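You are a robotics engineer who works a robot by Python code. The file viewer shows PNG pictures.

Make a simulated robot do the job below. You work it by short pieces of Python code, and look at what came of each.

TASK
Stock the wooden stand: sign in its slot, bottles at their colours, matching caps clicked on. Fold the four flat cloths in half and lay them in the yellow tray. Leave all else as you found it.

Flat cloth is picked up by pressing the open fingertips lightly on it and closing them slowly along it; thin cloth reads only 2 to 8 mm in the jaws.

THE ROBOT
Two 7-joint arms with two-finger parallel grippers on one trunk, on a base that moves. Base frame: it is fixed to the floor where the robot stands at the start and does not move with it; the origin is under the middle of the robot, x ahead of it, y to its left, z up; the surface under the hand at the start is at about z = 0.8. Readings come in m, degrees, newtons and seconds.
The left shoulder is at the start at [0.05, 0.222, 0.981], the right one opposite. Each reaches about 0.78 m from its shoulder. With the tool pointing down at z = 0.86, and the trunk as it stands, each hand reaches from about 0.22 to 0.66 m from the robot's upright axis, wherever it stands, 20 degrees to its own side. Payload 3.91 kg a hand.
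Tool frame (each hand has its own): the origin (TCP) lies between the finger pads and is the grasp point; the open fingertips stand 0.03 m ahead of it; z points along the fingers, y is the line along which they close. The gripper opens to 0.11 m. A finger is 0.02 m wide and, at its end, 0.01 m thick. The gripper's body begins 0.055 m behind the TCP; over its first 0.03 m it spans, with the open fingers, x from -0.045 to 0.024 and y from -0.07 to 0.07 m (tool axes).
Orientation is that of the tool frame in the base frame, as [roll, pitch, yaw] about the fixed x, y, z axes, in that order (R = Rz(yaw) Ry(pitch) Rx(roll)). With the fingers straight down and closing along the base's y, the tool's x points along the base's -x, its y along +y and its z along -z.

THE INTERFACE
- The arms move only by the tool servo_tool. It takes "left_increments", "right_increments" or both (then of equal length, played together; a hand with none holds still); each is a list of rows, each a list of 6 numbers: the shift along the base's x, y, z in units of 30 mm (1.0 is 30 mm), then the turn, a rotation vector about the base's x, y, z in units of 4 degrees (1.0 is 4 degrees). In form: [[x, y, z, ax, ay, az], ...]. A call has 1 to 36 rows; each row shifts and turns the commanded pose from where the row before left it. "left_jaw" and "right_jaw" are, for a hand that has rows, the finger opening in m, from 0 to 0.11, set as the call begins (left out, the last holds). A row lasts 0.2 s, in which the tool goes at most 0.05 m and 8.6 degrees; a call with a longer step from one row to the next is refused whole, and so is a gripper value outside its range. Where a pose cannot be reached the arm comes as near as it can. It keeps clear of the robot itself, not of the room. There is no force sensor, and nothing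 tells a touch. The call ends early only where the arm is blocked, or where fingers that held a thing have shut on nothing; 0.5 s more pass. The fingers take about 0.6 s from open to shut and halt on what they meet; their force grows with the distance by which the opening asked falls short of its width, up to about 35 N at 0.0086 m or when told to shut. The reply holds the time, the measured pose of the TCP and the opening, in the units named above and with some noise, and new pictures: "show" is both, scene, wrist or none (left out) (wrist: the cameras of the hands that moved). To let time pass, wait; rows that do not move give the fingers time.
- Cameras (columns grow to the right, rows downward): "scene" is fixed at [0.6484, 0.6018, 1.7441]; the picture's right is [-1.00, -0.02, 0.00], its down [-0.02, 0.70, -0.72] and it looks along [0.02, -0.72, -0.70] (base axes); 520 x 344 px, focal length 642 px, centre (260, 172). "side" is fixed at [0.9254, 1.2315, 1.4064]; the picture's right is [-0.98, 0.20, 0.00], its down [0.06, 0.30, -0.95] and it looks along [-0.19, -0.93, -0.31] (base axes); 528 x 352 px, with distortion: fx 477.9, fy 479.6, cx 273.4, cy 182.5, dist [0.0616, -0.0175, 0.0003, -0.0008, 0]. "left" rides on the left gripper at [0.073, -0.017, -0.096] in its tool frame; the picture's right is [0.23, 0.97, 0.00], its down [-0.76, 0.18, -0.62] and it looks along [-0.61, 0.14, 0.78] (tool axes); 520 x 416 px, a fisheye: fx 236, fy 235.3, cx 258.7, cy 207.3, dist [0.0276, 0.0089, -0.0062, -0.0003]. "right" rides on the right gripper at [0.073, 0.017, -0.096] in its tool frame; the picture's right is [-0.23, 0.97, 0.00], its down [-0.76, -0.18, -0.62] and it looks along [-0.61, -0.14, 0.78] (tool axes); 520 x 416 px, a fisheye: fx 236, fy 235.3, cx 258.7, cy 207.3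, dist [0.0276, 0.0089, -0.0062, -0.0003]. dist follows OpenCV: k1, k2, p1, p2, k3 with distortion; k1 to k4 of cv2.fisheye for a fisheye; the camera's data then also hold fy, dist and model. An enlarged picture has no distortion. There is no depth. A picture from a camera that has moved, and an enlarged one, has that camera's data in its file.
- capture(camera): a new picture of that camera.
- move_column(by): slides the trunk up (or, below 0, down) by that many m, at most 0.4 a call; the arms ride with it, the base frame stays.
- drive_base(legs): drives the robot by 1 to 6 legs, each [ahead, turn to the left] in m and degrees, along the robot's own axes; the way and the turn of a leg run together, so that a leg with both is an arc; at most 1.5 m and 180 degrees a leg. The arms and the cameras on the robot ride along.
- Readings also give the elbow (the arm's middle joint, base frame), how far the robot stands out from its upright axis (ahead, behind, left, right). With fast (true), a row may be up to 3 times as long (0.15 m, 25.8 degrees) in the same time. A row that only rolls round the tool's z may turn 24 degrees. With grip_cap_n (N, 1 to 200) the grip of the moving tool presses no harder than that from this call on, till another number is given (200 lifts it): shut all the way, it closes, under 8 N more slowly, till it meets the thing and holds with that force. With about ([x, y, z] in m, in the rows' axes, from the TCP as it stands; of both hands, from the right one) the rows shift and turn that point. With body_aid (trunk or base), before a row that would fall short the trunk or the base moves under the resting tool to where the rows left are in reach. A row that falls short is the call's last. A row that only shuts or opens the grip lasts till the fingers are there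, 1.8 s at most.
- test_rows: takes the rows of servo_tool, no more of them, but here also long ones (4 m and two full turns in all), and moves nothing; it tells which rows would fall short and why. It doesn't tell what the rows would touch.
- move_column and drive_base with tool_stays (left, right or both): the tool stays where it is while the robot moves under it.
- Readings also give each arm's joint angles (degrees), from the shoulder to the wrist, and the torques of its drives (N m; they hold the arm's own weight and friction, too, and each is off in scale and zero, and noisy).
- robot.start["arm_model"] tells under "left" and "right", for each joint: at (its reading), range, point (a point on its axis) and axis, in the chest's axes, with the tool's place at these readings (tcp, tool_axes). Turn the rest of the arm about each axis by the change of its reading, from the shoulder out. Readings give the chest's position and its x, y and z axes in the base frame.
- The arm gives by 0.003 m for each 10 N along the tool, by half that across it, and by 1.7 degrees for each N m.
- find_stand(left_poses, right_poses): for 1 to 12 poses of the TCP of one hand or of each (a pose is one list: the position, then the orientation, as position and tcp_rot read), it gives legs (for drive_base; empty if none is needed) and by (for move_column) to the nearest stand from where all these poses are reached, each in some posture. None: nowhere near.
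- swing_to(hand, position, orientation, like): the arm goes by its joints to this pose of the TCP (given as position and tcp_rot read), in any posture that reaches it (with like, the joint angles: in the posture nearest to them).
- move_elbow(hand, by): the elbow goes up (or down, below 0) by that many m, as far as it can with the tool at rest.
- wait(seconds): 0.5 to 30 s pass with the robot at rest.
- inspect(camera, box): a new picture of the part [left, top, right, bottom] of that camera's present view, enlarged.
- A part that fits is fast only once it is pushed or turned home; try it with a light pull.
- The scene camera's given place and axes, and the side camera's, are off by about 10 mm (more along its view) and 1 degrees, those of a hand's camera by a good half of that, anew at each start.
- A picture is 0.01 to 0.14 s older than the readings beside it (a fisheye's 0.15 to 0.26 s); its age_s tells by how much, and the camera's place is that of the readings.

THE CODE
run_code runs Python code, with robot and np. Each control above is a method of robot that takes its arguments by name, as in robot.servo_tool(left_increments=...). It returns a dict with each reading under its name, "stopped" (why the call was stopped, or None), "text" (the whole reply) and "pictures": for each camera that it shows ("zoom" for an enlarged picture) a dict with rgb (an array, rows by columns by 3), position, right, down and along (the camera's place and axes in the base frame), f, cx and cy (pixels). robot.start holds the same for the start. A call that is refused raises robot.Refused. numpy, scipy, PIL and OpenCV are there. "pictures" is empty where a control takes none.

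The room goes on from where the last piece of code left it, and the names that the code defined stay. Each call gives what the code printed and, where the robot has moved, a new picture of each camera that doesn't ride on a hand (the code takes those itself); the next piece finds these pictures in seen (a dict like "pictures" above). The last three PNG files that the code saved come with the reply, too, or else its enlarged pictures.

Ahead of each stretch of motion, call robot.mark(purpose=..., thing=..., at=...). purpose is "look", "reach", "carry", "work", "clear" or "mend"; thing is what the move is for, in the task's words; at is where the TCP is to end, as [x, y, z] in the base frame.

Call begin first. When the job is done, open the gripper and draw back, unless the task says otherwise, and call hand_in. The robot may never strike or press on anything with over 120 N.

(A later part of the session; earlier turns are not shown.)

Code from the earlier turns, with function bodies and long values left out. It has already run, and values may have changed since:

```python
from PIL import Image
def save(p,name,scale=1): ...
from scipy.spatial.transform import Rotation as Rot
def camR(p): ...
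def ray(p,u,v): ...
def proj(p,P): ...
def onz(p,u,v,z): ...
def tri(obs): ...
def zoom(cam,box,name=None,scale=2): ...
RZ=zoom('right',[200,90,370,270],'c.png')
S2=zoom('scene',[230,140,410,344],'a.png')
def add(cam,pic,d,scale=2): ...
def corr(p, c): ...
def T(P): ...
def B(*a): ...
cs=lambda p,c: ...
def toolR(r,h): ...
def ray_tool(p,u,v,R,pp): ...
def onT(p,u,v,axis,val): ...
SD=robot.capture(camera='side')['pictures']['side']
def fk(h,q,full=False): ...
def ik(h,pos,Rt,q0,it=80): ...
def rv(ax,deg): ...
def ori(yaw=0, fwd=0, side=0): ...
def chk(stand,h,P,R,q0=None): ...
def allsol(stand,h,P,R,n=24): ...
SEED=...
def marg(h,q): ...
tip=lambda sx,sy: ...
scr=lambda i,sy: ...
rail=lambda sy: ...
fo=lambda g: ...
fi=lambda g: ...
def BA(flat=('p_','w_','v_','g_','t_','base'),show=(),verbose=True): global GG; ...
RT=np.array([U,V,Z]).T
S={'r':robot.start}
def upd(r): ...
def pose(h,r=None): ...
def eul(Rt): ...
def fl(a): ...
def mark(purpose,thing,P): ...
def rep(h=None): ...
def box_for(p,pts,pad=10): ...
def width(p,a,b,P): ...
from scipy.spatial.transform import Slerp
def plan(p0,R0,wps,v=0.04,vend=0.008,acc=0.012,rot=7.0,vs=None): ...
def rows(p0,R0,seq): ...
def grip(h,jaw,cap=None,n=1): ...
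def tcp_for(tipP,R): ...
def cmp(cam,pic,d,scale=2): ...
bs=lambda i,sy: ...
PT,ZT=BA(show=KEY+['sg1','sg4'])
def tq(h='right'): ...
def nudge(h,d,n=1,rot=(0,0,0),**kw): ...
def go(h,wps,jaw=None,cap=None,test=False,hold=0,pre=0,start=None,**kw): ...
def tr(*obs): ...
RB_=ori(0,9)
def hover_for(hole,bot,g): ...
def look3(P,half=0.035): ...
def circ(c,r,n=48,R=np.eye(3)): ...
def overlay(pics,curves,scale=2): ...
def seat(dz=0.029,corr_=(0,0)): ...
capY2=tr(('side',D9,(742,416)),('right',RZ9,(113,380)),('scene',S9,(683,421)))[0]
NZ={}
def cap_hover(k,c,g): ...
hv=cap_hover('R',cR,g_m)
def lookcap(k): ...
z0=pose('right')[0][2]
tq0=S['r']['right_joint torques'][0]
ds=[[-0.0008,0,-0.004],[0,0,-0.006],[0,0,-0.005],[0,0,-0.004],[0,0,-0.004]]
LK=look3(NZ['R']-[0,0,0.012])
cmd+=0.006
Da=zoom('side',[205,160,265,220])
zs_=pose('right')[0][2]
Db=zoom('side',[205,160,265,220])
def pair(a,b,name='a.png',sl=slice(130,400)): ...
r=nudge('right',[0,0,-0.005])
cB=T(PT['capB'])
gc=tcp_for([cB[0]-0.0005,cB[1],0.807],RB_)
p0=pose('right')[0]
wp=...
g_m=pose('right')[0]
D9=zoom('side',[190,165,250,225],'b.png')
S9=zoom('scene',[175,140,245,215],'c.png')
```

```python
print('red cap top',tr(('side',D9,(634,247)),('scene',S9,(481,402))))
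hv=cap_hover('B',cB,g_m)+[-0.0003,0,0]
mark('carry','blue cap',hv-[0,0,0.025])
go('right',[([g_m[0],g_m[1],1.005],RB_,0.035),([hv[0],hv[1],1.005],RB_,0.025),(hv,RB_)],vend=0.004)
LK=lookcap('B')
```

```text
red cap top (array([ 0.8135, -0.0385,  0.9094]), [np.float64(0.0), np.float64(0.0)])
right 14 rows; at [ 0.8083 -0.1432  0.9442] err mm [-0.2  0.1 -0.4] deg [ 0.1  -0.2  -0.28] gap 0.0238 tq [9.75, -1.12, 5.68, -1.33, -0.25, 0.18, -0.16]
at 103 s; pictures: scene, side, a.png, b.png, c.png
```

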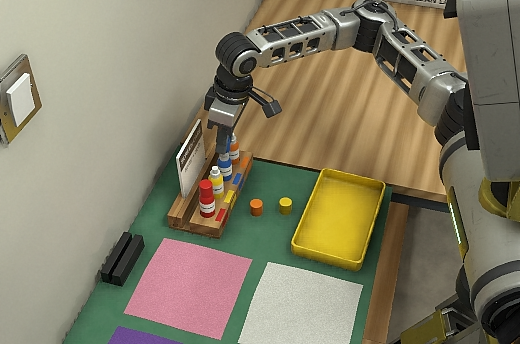

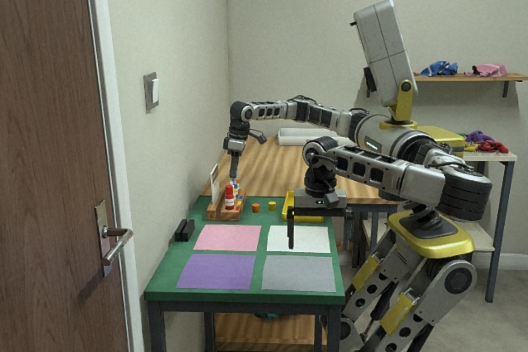

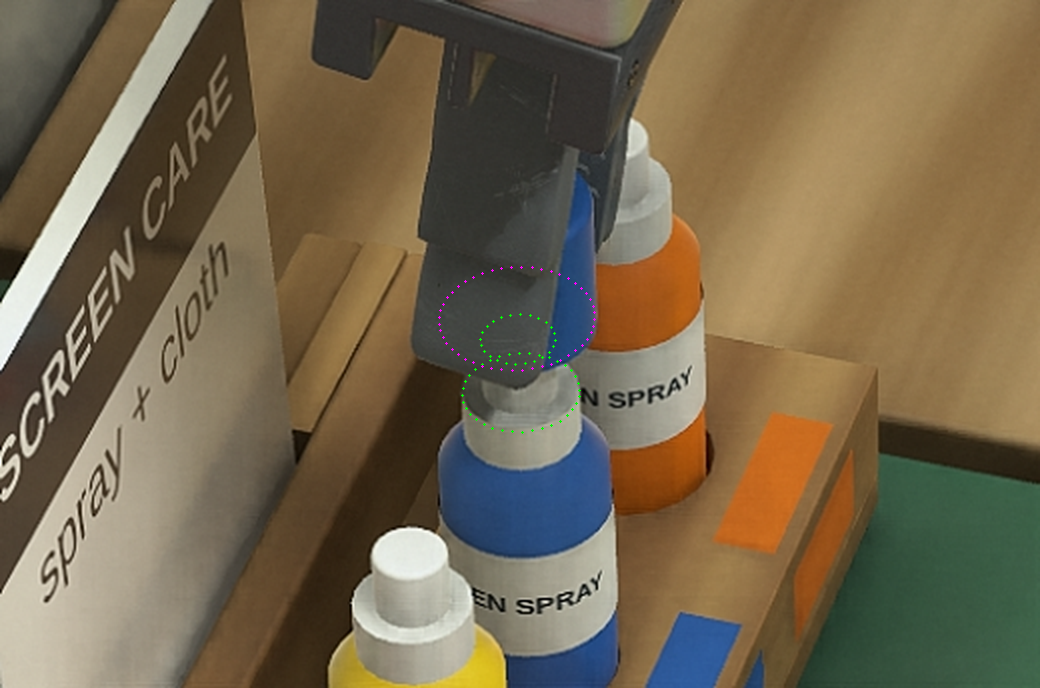

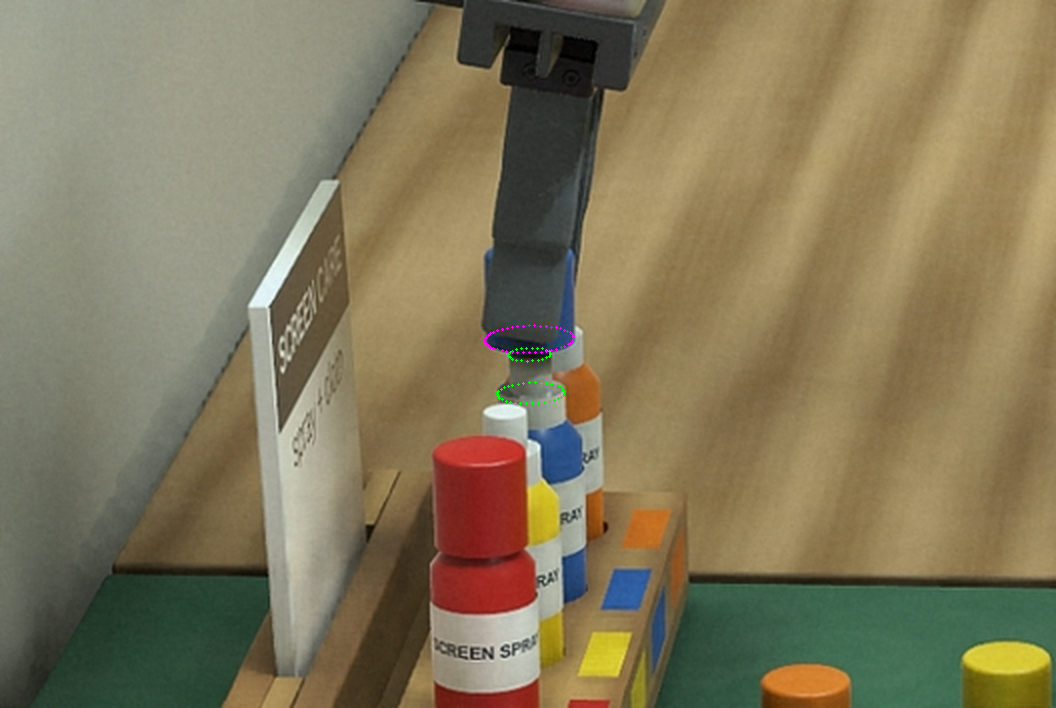

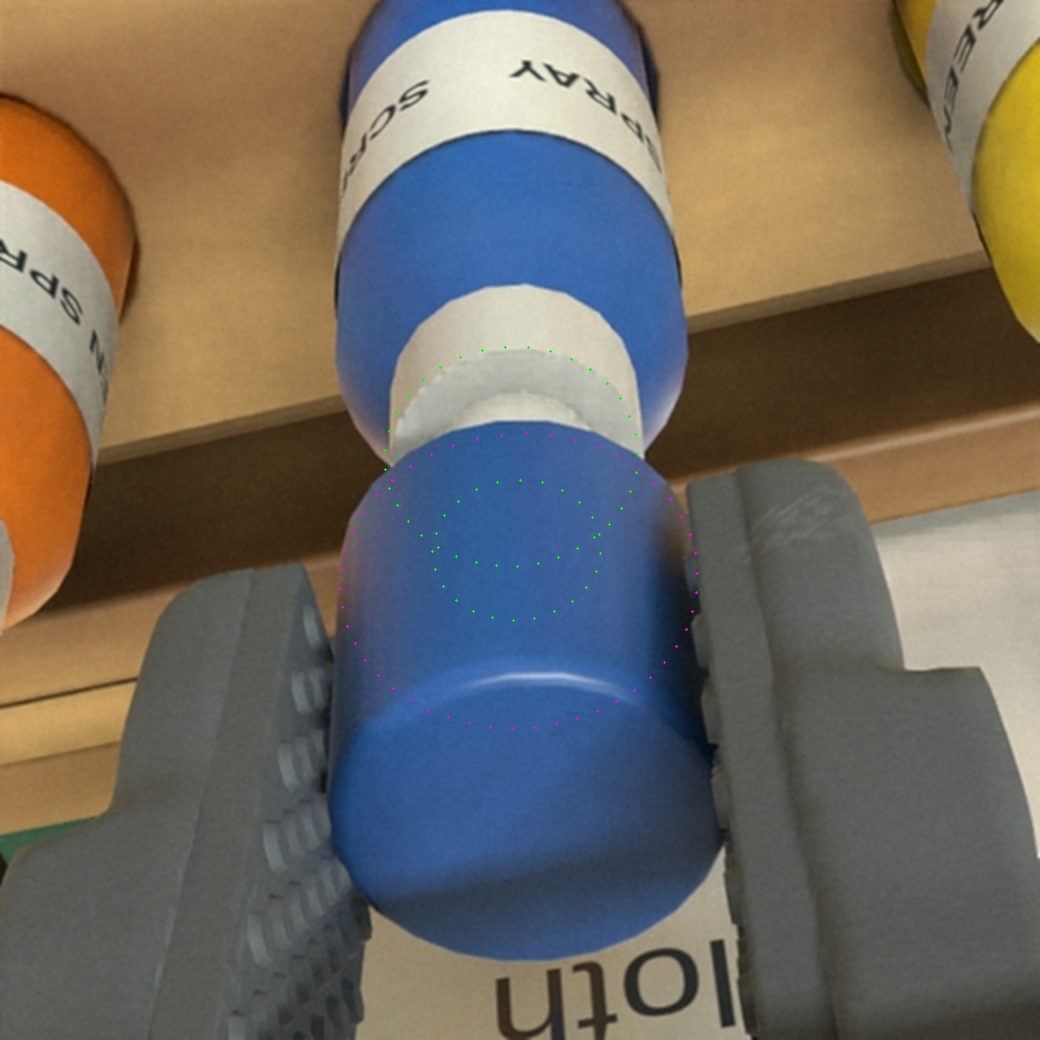

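```python
mark('work','blue cap',hv-[0,0,0.024])
z0=pose('right')[0][2]; tq0=S['r']['right_joint torques'][0]
ds=[[0.0002,0,-0.004],[0,0,-0.006],[0,0,-0.005],[0,0,-0.005],[0,0,-0.004]]
r=upd(robot.servo_tool(right_increments=[fl(RT@np.array(d)/0.03)+[0,0,0] for d in ds])); tq(); cmd=0.024
print('cmd',cmd,'moved',z0-pose('right')[0][2])
for dz in (0.005,0.005,0.005):
    r=nudge('right',[0,0,-dz]); cmd+=dz; print('cmd',cmd,'moved',z0-pose('right')[0][2],'F~',(tq0-r['right_joint torques'][0])/0.42)
LK=look3(NZ['B']-[0,0,0.012]); overlay({k:LK[k] for k in ('scene','right')},[])
```

```text
right torques [7.93, -0.88, 4.71, -0.75, -0.19, 0.17, -0.16] pos [ 0.8086 -0.1429  0.923 ] gap 0.0238 chest [0.2849, 0.0003, 1.0812]
cmd 0.024 moved 0.021199999999999997
right torques [4.49, -0.59, 2.4, -0.62, 0.04, 0.17, -0.14] pos [ 0.8087 -0.1424  0.9227] gap 0.0238 chest [0.2843, 0.0006, 1.0814]
cmd 0.029 moved 0.021500000000000075 F~ 12.523809523809524
right torques [1.79, -0.85, -0.13, -0.96, 0.2, 0.08, -0.15] pos [ 0.8084 -0.1426  0.9216] gap 0.0238 chest [0.2837, 0.0009, 1.0814]
cmd 0.034 moved 0.022600000000000064 F~ 18.952380952380953
right torques [-1.44, -0.14, -2.79, -0.51, 0.44, 0.19, -0.15] pos [ 0.8089 -0.1422  0.9214] gap 0.024 chest [0.2833, 0.0012, 1.0814]
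cmd 0.039 moved 0.022800000000000042 F~ 26.642857142857142
at 105 s; pictures: scene, side, a.png, b.png
```

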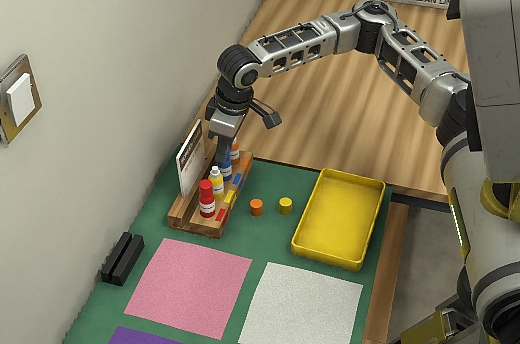

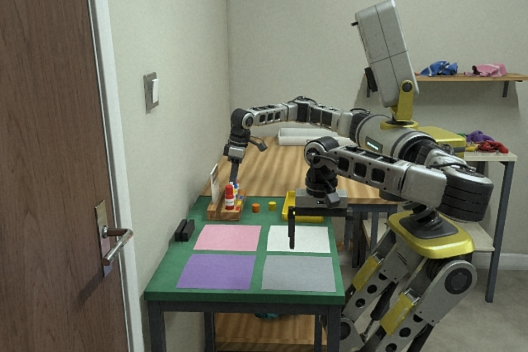

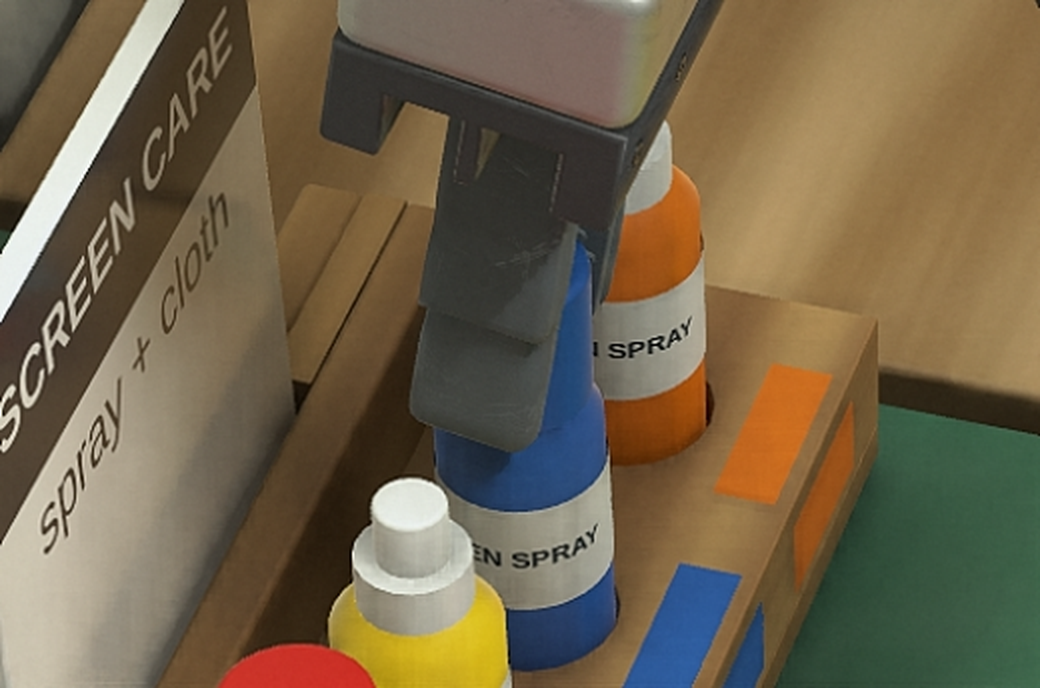

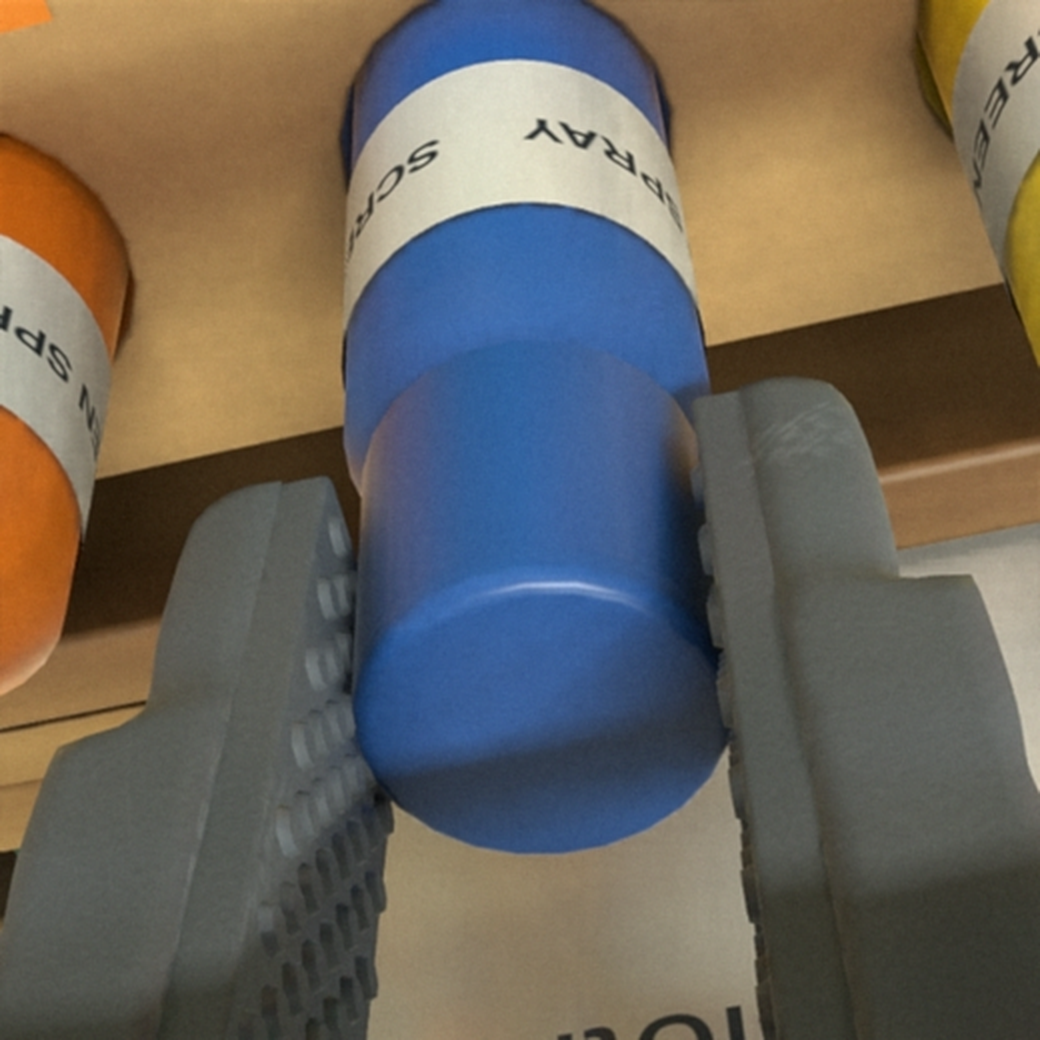

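```python
def pulltest(k,lag):
    f=cs(robot.capture(camera='scene')['pictures']['scene'],'scene'); uv=proj(f,B(NZ[k]-[0,0,0.025])); bx=[uv[0]-30,uv[1]-29,uv[0]+30,uv[1]+29]
    Da=zoom('scene',bx); zs_=pose('right')[0][2]
    nudge('right',[0,0,lag+0.005],n=3); up=pose('right')[0][2]-zs_; print('above seated',up)
    Db=zoom('scene',bx); pair(Da,Db); return up
up=pulltest('B',cmd-(z0-pose('right')[0][2]))
```

```text
right torques [10.72, -1.59, 6.33, -1.14, -0.09, -0.02, -0.17] pos [ 0.8088 -0.143   0.9269] gap 0.0238 chest [0.2852, 0.0, 1.0809]
above seated 0.005499999999999949
at 106 s; pictures: scene, side, a.png
```

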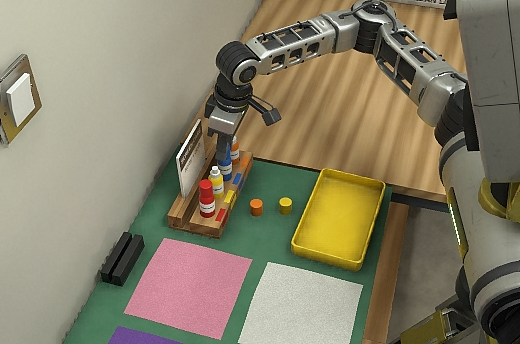

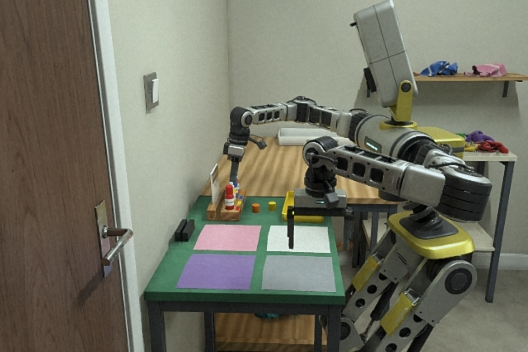

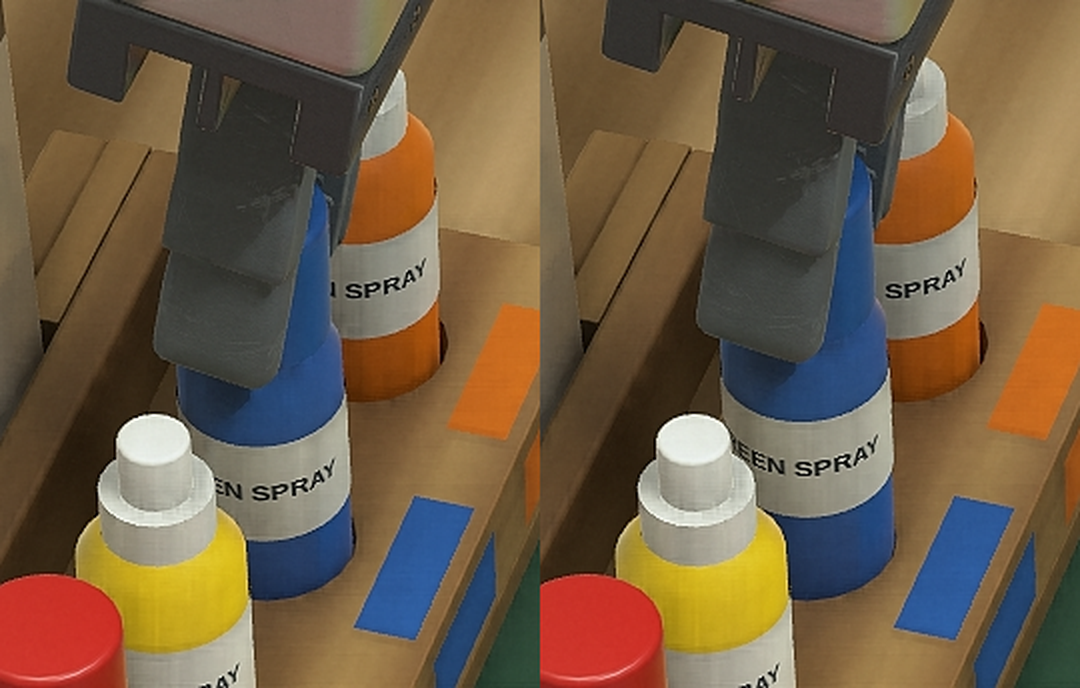

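```python
def fetch_cap(name,k,c,prev):
    nudge('right',[0,0,-0.005])
    mark('clear',prev+' cap',pose('right')[0]+[0,0,0.04])
    grip('right',0.039)
    gc=tcp_for([c[0]-0.0005,c[1],0.807],RB_); p0=pose('right')[0]
    mark('reach',name+' cap',gc)
    go('right',[([p0[0],p0[1],0.962],RB_,0.015),([0.765,(p0[1]+gc[1])/2,0.962],RB_,0.025),([gc[0],gc[1],0.91],RB_,0.03),(gc,RB_)],vend=0.004)
    r=grip('right',0.0,cap=200); g_m=pose('right')[0]
    assert 0.022<r['right_finger_gap']<0.026
    hv=cap_hover(k,c,g_m)+[-0.0003,0,0]
    mark('carry',name+' cap',hv-[0,0,0.025])
    go('right',[([g_m[0],g_m[1],0.90],RB_,0.03),([0.765,(hv[1]*2+gc[1])/3,0.967],RB_,0.025),([hv[0],hv[1],0.967],RB_,0.012),(hv,RB_)],vend=0.004)
    return hv
hv=fetch_cap('orange','O',T(PT['capO']),'blue')
LK=lookcap('O')
```

```text
right torques [10.37, -0.2, 5.86, -0.67, -0.22, 0.11, -0.21] pos [ 0.8089 -0.1428  0.9218] gap 0.0238 chest [0.2853, 0.0, 1.0811]
right gap 0.0387 [ 0.8088 -0.1428  0.922 ]
right 10 rows; at [ 0.7284 -0.0947  0.8366] err mm [-0.2  0.2 -0. ] deg [ 0.1  -0.1   0.22] gap 0.0387 tq [8.47, 0.64, 5.22, 0.07, -0.31, 0.17, -0.15]
right gap 0.0238 [ 0.7284 -0.0954  0.8365]
right 10 rows; at [ 0.8094 -0.1945  0.9453] err mm [0.3 0.3 0.3] deg [ 0.   0.2 -0.2] gap 0.0238 tq [8.92, -1.83, 5.89, -0.75, -0.19, 0.06, -0.14]
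at 113 s; pictures: scene, side, a.png, b.png, c.png
```

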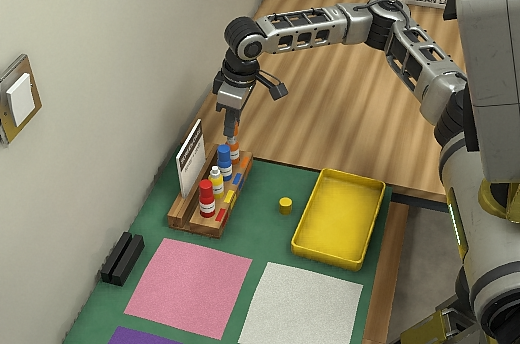

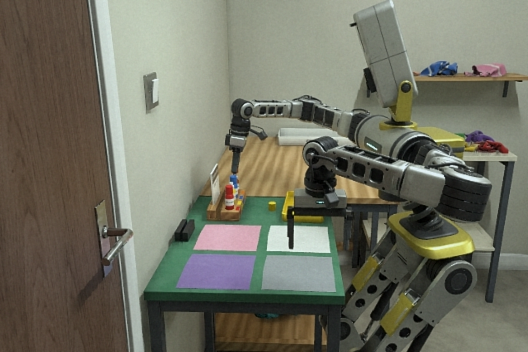

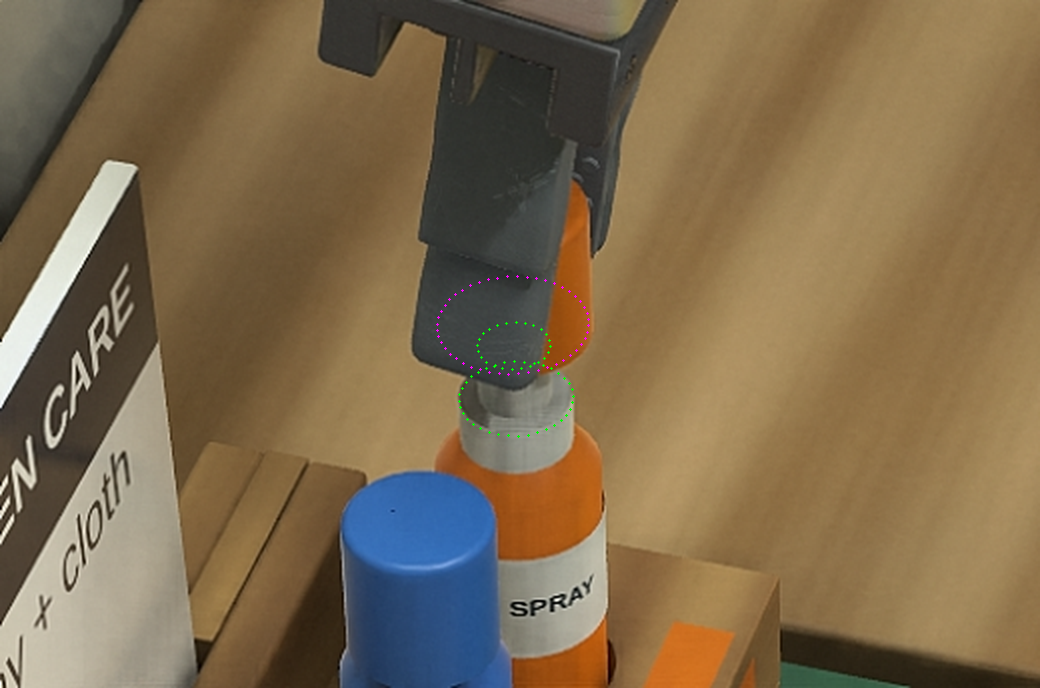

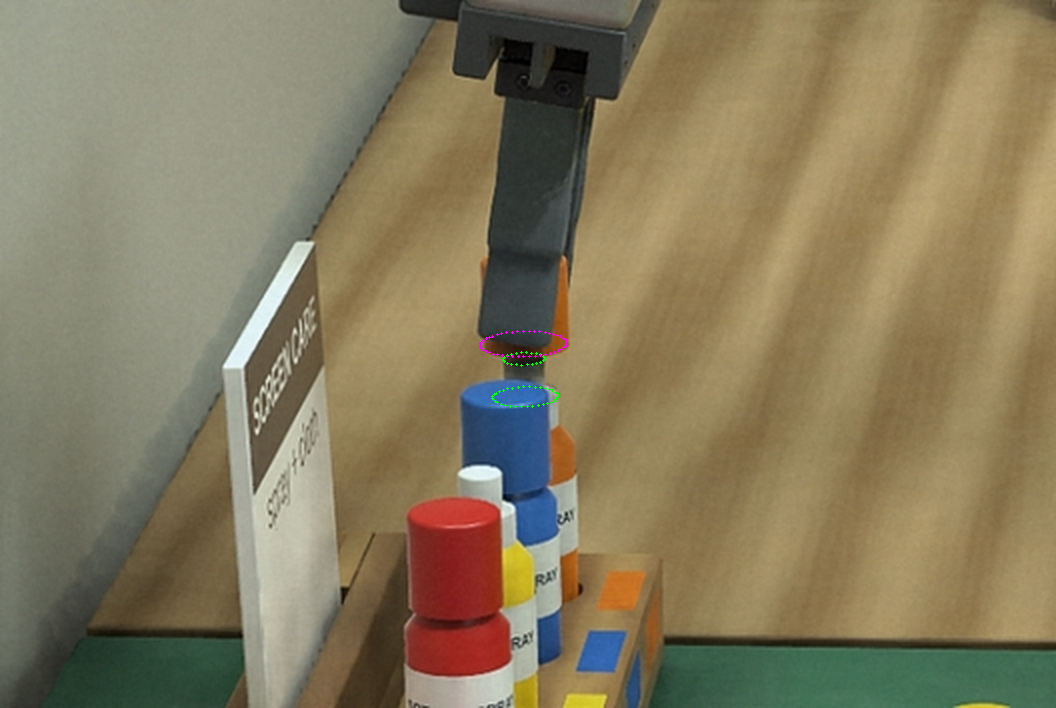

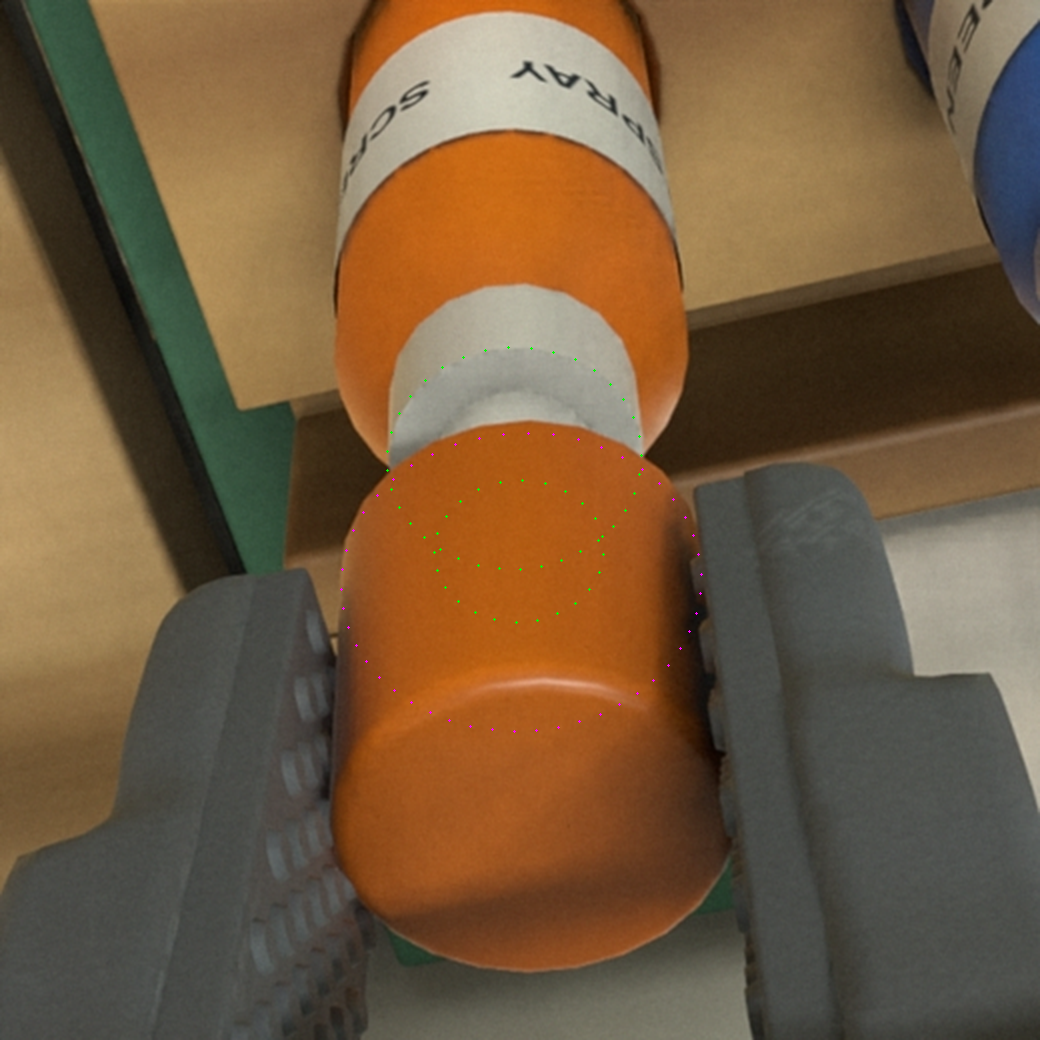

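```python
def press_cap(name,k,cor=(0,0)):
    p=pose('right')[0]; mark('work',name+' cap',[p[0],p[1],0.9214])
    z0=p[2]; tq0=S['r']['right_joint torques'][0]; d1=z0-0.9205
    ds=[[cor[0],cor[1],-0.004],[0,0,-0.006],[0,0,-0.006],[0,0,-0.005],[0,0,-(d1-0.021)]]
    upd(robot.servo_tool(right_increments=[fl(RT@np.array(d)/0.03)+[0,0,0] for d in ds])); tq(); za=pose('right')[0][2]
    r=nudge('right',[0,0,-0.015],n=3); zb=pose('right')[0][2]
    print('advance mm',(za-zb)*1000,'F~',(tq0-r['right_joint torques'][0])/0.42)
    return pulltest(k,zb-(0.9205-0.015))
press_cap('orange','O',(0.0002,-0.0002))
```

```text
right torques [8.34, -1.14, 5.05, -0.96, 0.03, -0.1, -0.18] pos [ 0.8087 -0.1945  0.9224] gap 0.0238 chest [0.2849, 0.0003, 1.08]
right torques [-2.75, -1.72, -3.39, -0.98, 0.44, 0.02, -0.14] pos [ 0.8094 -0.1937  0.9212] gap 0.024 chest [0.2831, 0.0015, 1.0805]
advance mm 1.1999999999999789 F~ 27.78571428571429
right torques [8.92, -0.3, 5.96, -0.76, -0.05, -0.15, -0.18] pos [ 0.8093 -0.1945  0.9256] gap 0.0238 chest [0.2854, -0.0, 1.0801]
above seated 0.0043999999999999595
at 117 s; pictures: scene, side, a.png
```

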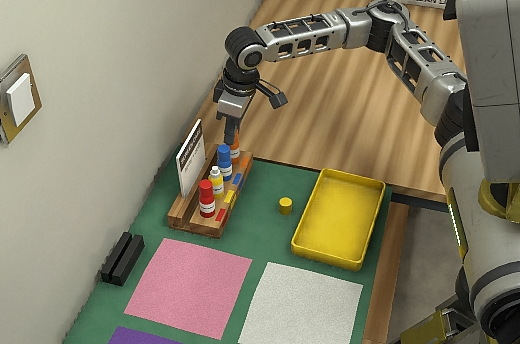

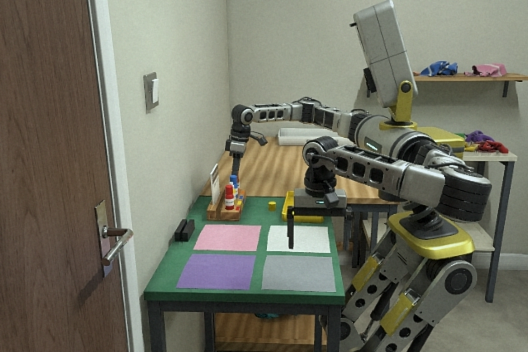

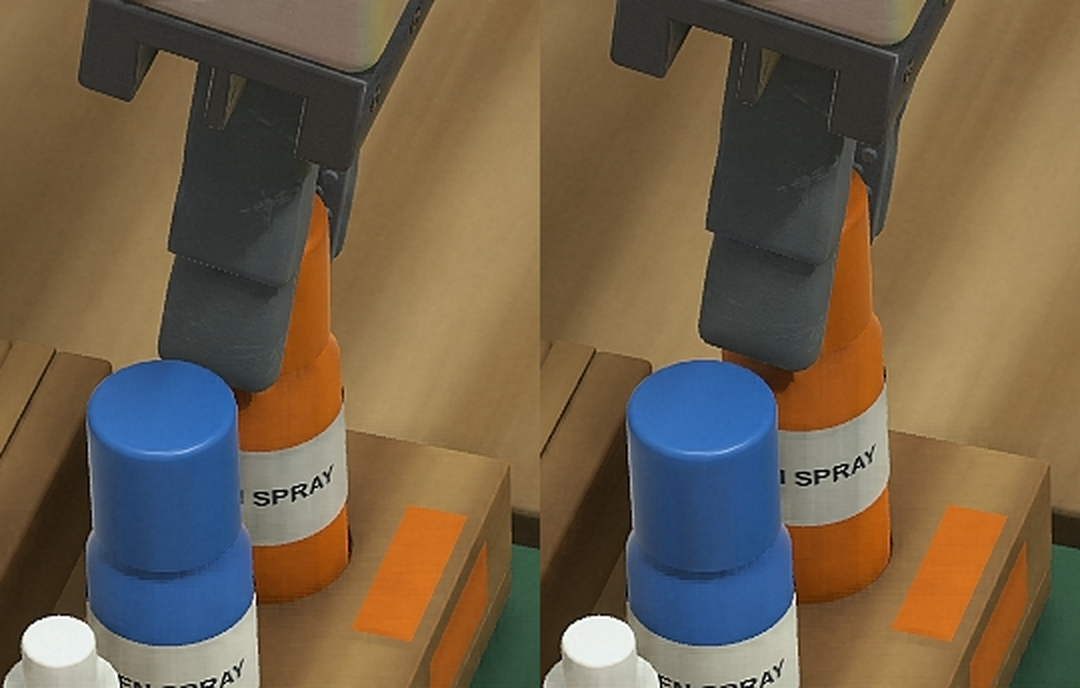

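```python
hv=fetch_cap('yellow','Y',capY2+[0.0003,0,0],'orange')
LK=lookcap('Y')
```

```text
right torques [8.55, -0.03, 5.75, -0.39, 0.17, -0.23, -0.17] pos [ 0.8091 -0.1948  0.9218] gap 0.0238 chest [0.2854, -0.0001, 1.0802]
right gap 0.0387 [ 0.8086 -0.1949  0.9214]
right 11 rows; at [ 0.6729 -0.1157  0.8356] err mm [-0.1  0.  -1. ] deg [-0.   0.1  0.3] gap 0.0387 tq [6.87, 0.69, 4.68, 0.4, -0.21, 0.05, -0.12]
right gap 0.0238 [ 0.6727 -0.1155  0.8363]
right 10 rows; at [ 0.8082 -0.0905  0.9438] err mm [-0.   0.3 -0.7] deg [ 0.   0.1 -0.3] gap 0.0238 tq [10.92, 0.03, 5.93, -0.79, -0.28, 0.21, -0.12]
at 123 s; pictures: scene, side, a.png, b.png, c.png
```

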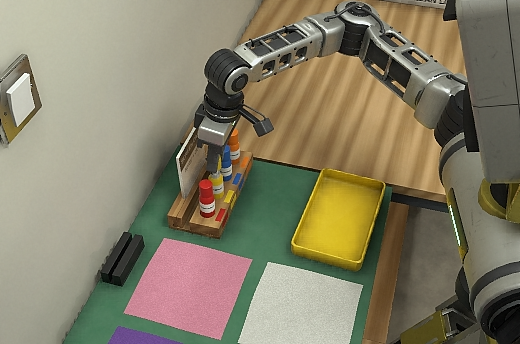

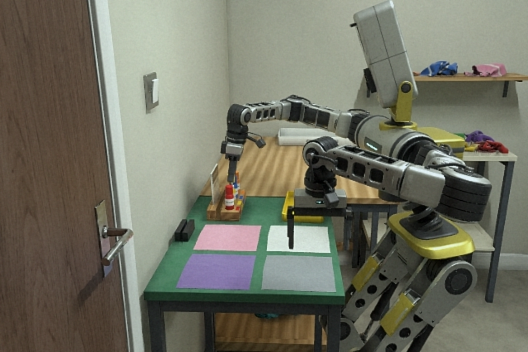

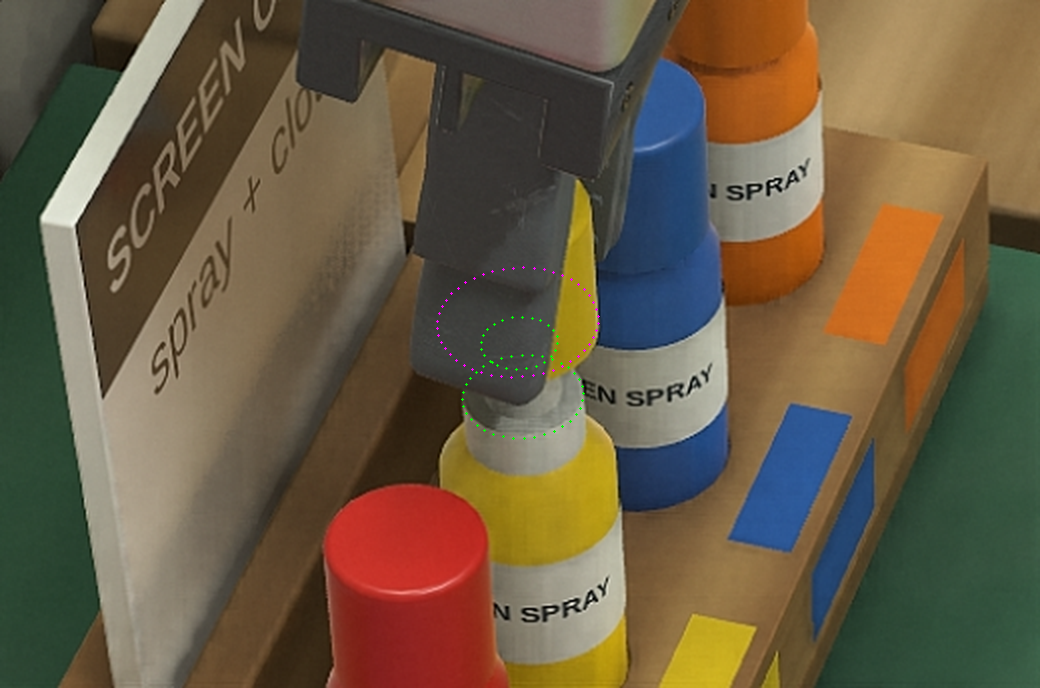

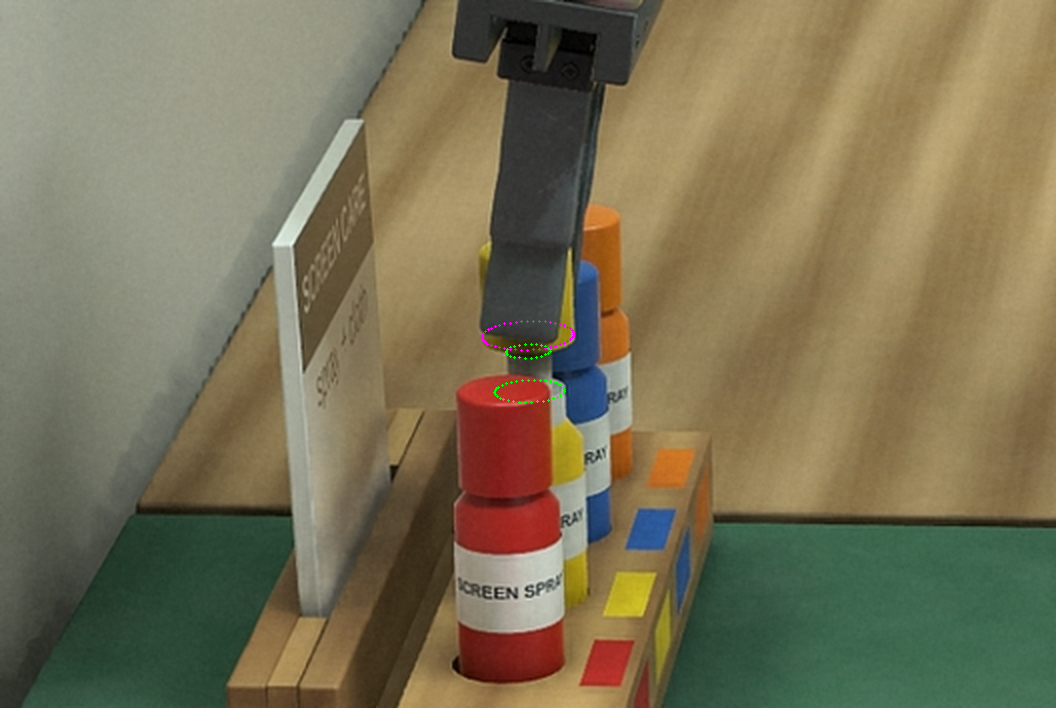

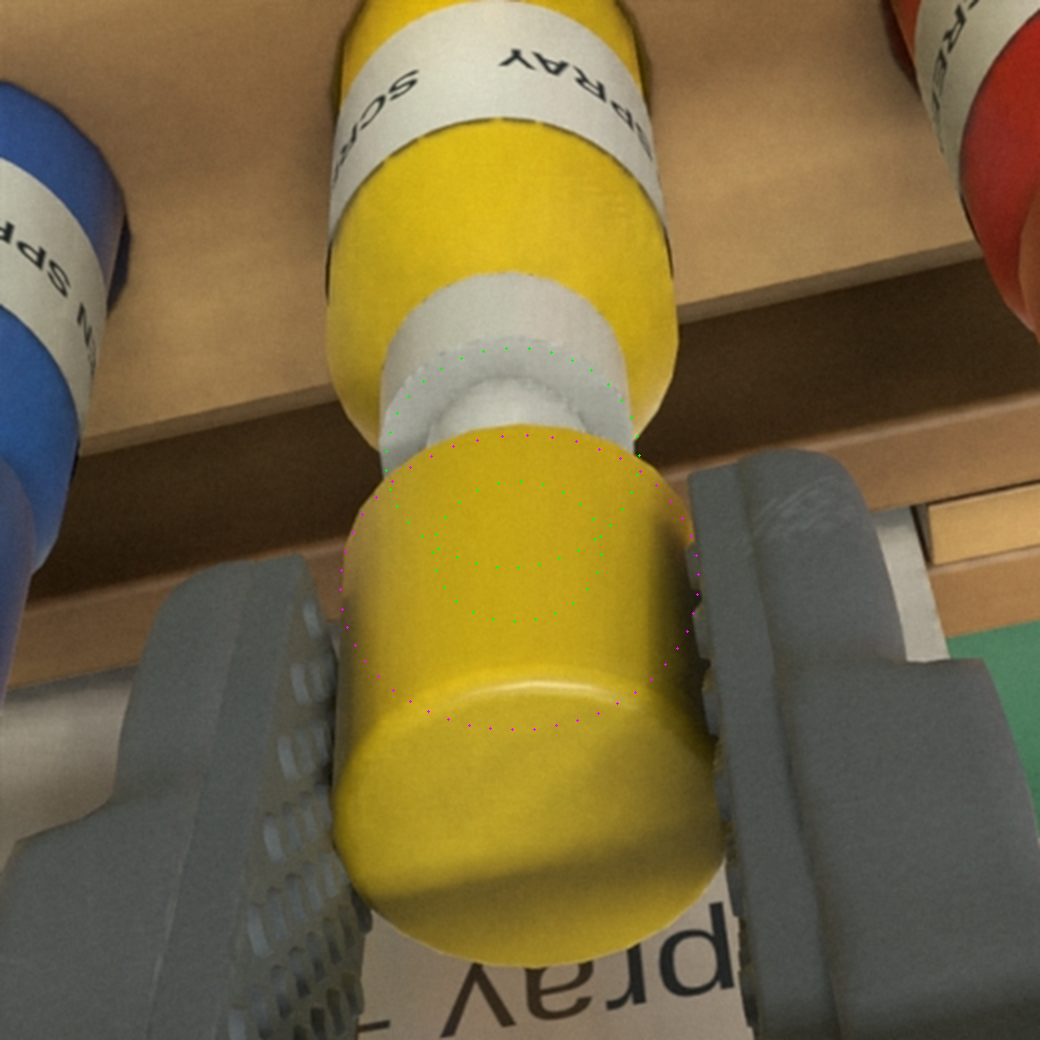

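```python
press_cap('yellow','Y',(-0.0006,-0.0004))
```

```text
right torques [8.82, -0.31, 4.74, -0.91, -0.08, 0.11, -0.16] pos [ 0.8076 -0.0907  0.9226] gap 0.0238 chest [0.285, 0.0001, 1.0795]
right torques [-0.58, -1.19, -2.61, -1.1, 0.6, 0.05, -0.23] pos [ 0.8079 -0.09    0.9211] gap 0.0238 chest [0.2832, 0.0009, 1.0811]
advance mm 1.4999999999999458 F~ 27.380952380952383
right torques [11.19, -0.45, 6.0, -0.82, -0.04, -0.03, -0.15] pos [ 0.8083 -0.0908  0.9268] gap 0.0238 chest [0.2852, 0.0001, 1.0804]
above seated 0.005699999999999927
at 126 s; pictures: scene, side, a.png
```

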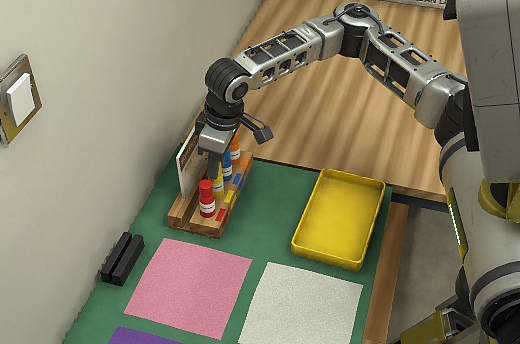

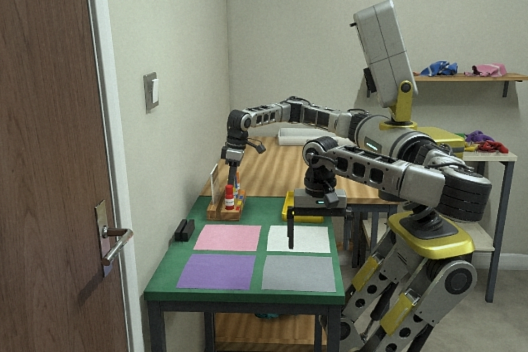

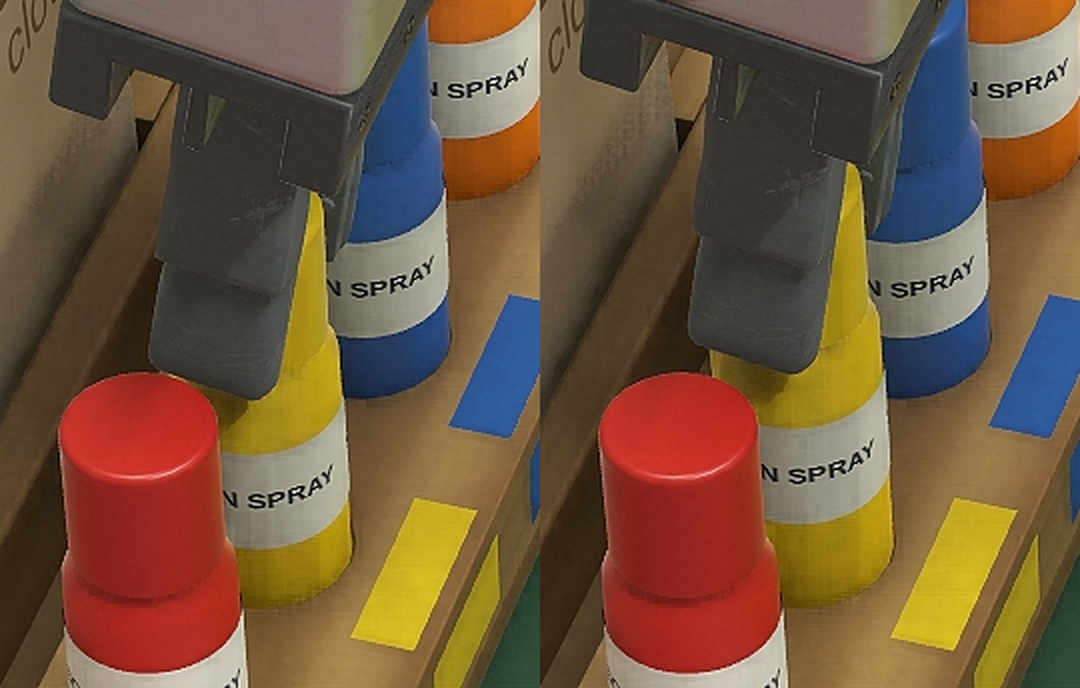

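```python
def rrect(u0,u1,v0,v1,z,r=0.012,n=14):
    P=[]
    for t in np.linspace(0,1,n): P+=[(u0,v0+r+(v1-v0-2*r)*t,z),(u1,v0+r+(v1-v0-2*r)*t,z),(u0+r+(u1-u0-2*r)*t,v0,z),(u0+r+(u1-u0-2*r)*t,v1,z)]
    return P
for z in (0.825,0.83,0.835):
    p=cs(RZ,'right'); q=cs(S2,'scene')
    print(z,'wrist far',T(onz(p,460/2,620/2,z))[0],'right',T(onz(p,165/2,420/2,z))[1],'left',T(onz(p,815/2,500/2,z))[1],'| scene far',T(onz(q,478/2,215/2,z))[0],'near',T(onz(q,705/2,275/2,z))[0],'right',T(onz(q,640/2,117/2,z))[1],'left',T(onz(q,545/2,392/2,z))[1])
CL={}
for k in 'wgpv':
    c=np.array([T(PT[k+'_'+s]) for s in('nr','nl','fl','fr')]); CL[k]=c; print(k,c[:,:2].ravel(),'centre',c.mean(0))
```

```text
0.825 wrist far 0.6380556998567214 right -0.2276171159672513 left -0.0005836573784591821 | scene far 0.6349830845149195 near 0.4997509569012193 right -0.22969534928852184 left -0.001957850722592155
0.83 wrist far 0.634519763308937 right -0.22677000924766 left -0.0028111546718465477 | scene far 0.6341178476791801 near 0.4996204101865432 right -0.2243881350169613 left 0.002112109552122641
0.835 wrist far 0.6309838267611526 right -0.22592290252806868 left -0.0050386519652339135 | scene far 0.6332526108434409 near 0.4994898634718671 right -0.2190809207454007 left 0.006182069826837436
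w [0.497  0.0246 0.4992 0.204  0.6778 0.2007 0.6763 0.0215] centre [0.5876 0.1127 0.7997]
g [0.4967 0.2303 0.4998 0.4097 0.6781 0.4072 0.6759 0.2274] centre [0.5876 0.3186 0.8002]
p [0.7053 0.0245 0.707  0.2032 0.8862 0.1996 0.8843 0.0214] centre [0.7957 0.1122 0.7999]
v [0.7051 0.2303 0.7073 0.409  0.8869 0.4052 0.8843 0.2263] centre [0.7959 0.3177 0.8002]
at 126 s; pictures: none, as the robot has not moved
```

```python
b=T([0.2852,0,0]); U0,V0=b[0],b[1]; print(U0,V0)
def pairm(stand,uc,vc,z,fwd=0,half=0.068):
    out=[]
    for h,s,yw,sd in (('left',1,-90,'LB'),('right',-1,90,'RB')):
        R=ori(yw,fwd); q,e,pts=chk(stand,h,tcp_for([uc,vc+s*half,z],R),R,SEED[sd]); m,j=marg(h,q)
        out.append('--- ' if e>1e-3 else '%2d/%d'%(m,j))
    return ' '.join(out)
for col in (0.1,0.16):
    print('col',col)
    for hd in (25,14.3,7,0,-10,-20,-30):
        s=(U0,V0,hd,col)
        print('%5.1f'%hd,' | '.join(k+' '+pairm(s,*CL[k].mean(0)[:2],0.80) for k in 'wgpv'),'|| start',pairm(s,0.52,-0.114,0.885,-10),'| end',pairm(s,0.592,-0.114,0.81,-30),'| end20',pairm(s,0.592,-0.114,0.81,-20))
```

```text
0.2763632865972392 0.07044411842852628
col 0.1
 25.0 w 32/2  4/4 | g 34/6 32/2 | p ---  33/6 | v 20/2 32/6 || start ---  ---  | end ---  19/4 | end20 ---  10/4
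 14.3 w 27/4 13/4 | g 25/4 20/2 | p 22/2 33/6 | v 32/6 13/2 || start  1/2 ---  | end ---  19/6 | end20 ---  17/4
  7.0 w 21/4 19/4 | g 19/4 11/2 | p 33/6 33/6 | v 33/6 ---  || start  8/2 ---  | end  3/2 19/6 | end20  6/2 22/4
  0.0 w 15/4 25/4 | g 14/4  4/2 | p 33/6 32/2 | v 33/6 ---  || start 15/2  3/4 | end 14/2 19/6 | end20 15/2 23/6
-10.0 w  7/4 32/2 | g  7/4 ---  | p 33/6 15/2 | v 34/6 ---  || start 25/2 11/4 | end 28/6 19/6 | end20 28/2 24/6
-20.0 w ---  22/2 | g  3/4 ---  | p 33/6 ---  | v 35/6 ---  || start 28/4 20/4 | end 31/6 18/6 | end20 34/6 24/6
-30.0 w ---  12/2 | g  1/4 ---  | p 34/6 ---  | v 38/6 ---  || start 20/4 27/6 | end 33/6 16/6 | end20 35/4 23/6
col 0.16
 25.0 w 32/2  8/4 | g 37/6 32/2 | p ---  38/6 | v  5/4 32/2 || start ---  ---  | end ---  23/4 | end20 ---  15/4
 14.3 w 31/4 17/4 | g 29/4 19/2 | p 20/2 37/6 | v 37/6  9/2 || start  1/2 ---  | end ---  26/6 | end20 ---  21/4
  7.0 w 25/4 23/4 | g 23/4 11/2 | p 33/2 36/6 | v 38/6 ---  || start  8/2 ---  | end  2/2 25/6 | end20  6/2 26/4
  0.0 w 19/4 28/4 | g 18/4  4/2 | p 37/6 31/2 | v 39/6 ---  || start 15/2  3/4 | end 12/2 24/6 | end20 15/2 28/6
-10.0 w 11/4 32/2 | g 12/4 ---  | p 38/6 13/2 | v 41/6 ---  || start 25/2 12/4 | end 26/2 22/6 | end20 28/2 28/6
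-20.0 w  3/4 22/2 | g  7/4 ---  | p 39/6 ---  | v 45/6 ---  || start 29/4 20/4 | end 33/6 20/6 | end20 36/6 26/6
-30.0 w ---  12/2 | g  6/4 ---  | p 39/4 ---  | v 45/4 ---  || start 20/4 29/6 | end 37/6 18/6 | end20 39/6 25/6
at 126 s; pictures: none, as the robot has not moved
```

```python
HALF=0.068
def hands(C,yaw=0,fwd=0,half=HALF):
    Rz=rv([0,0,1],yaw); out={}
    for h,s,yw in (('left',1,-90),('right',-1,90)):
        R=Rz@ori(yw,fwd); out[h]=(tcp_for(np.array(C,float)+Rz@[0,s*half,0],R),R)
    return out
def send2(seqs,starts=None,jaw=None,cap=None,test=False):
    n=max(len(s) for s in seqs.values()); a={}
    for h,s in seqs.items():
        st_=(starts or {}).get(h) or pose(h); s=list(s)+[s[-1]]*(n-len(s)); a[h+'_increments']=rows(st_[0],st_[1],s)
    assert n<=36,n
    if test: print(n,robot.test_rows(**a)['text']); return
    if jaw is not None:
        for h in seqs: a[h+'_jaw']=jaw
    if cap is not None: a['grip_cap_n']=cap
    r=upd(robot.servo_tool(**a))
    for h,s in seqs.items():
        p,R=pose(h); print(h,n,'rows; at',p,'err',np.round((p-s[-1][0])*1000,1),'deg',np.round(np.degrees(Rot.from_matrix(R@s[-1][1].T).as_rotvec()),1),'gap',r[h+'_finger_gap'],'tq',r[h+'_joint torques'])
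    return r
def resample(seq,p0,R0,n):
    Ps=np.array([p0]+[s[0] for s in seq]); sl=Slerp(np.linspace(0,1,len(Ps)),Rot.from_matrix(np.array([R0]+[s[1] for s in seq])))
    return [(np.array([np.interp(t,np.linspace(0,1,len(Ps)),Ps[:,k]) for k in range(3)]),sl(t).as_matrix()) for t in np.arange(1,n+1)/n]
print('door handle',onT(cs(SD,'side'),125,236,0,0.91))
nudge('right',[0,0,-0.0055])
mark('clear','yellow cap',pose('right')[0]+[0,0,0.045])
grip('right',0.039)
cv=CL['v'].mean(0); H=hands([cv[0],cv[1],0.815])
p0,R0=pose('right'); sR=plan(p0,R0,[([p0[0],p0[1],0.975],RB_,0.02),([0.765,0.08,0.965],ori(60,3),0.06),(H['right'][0]+[0,0,0.05],H['right'][1],0.04),H['right']],vend=0.006)
p1,R1_=pose('left'); sL=plan(p1,R1_,[(H['left'][0]+[0,0.015,0.07],H['left'][1],0.06),H['left']],vend=0.006)
sL=resample(sL,p1,R1_,len(sR))
send2({'left':sL,'right':sR},test=True)
```

```text
door handle [0.91   0.6233 1.0372]
right torques [10.52, -0.1, 5.69, -0.69, 0.21, -0.16, -0.16] pos [ 0.808  -0.0908  0.9217] gap 0.0238 chest [0.2854, -0.0001, 1.0806]
right gap 0.0387 [ 0.8079 -0.091   0.9217]
20 every row is in reach
at 127 s; pictures: scene, side
```

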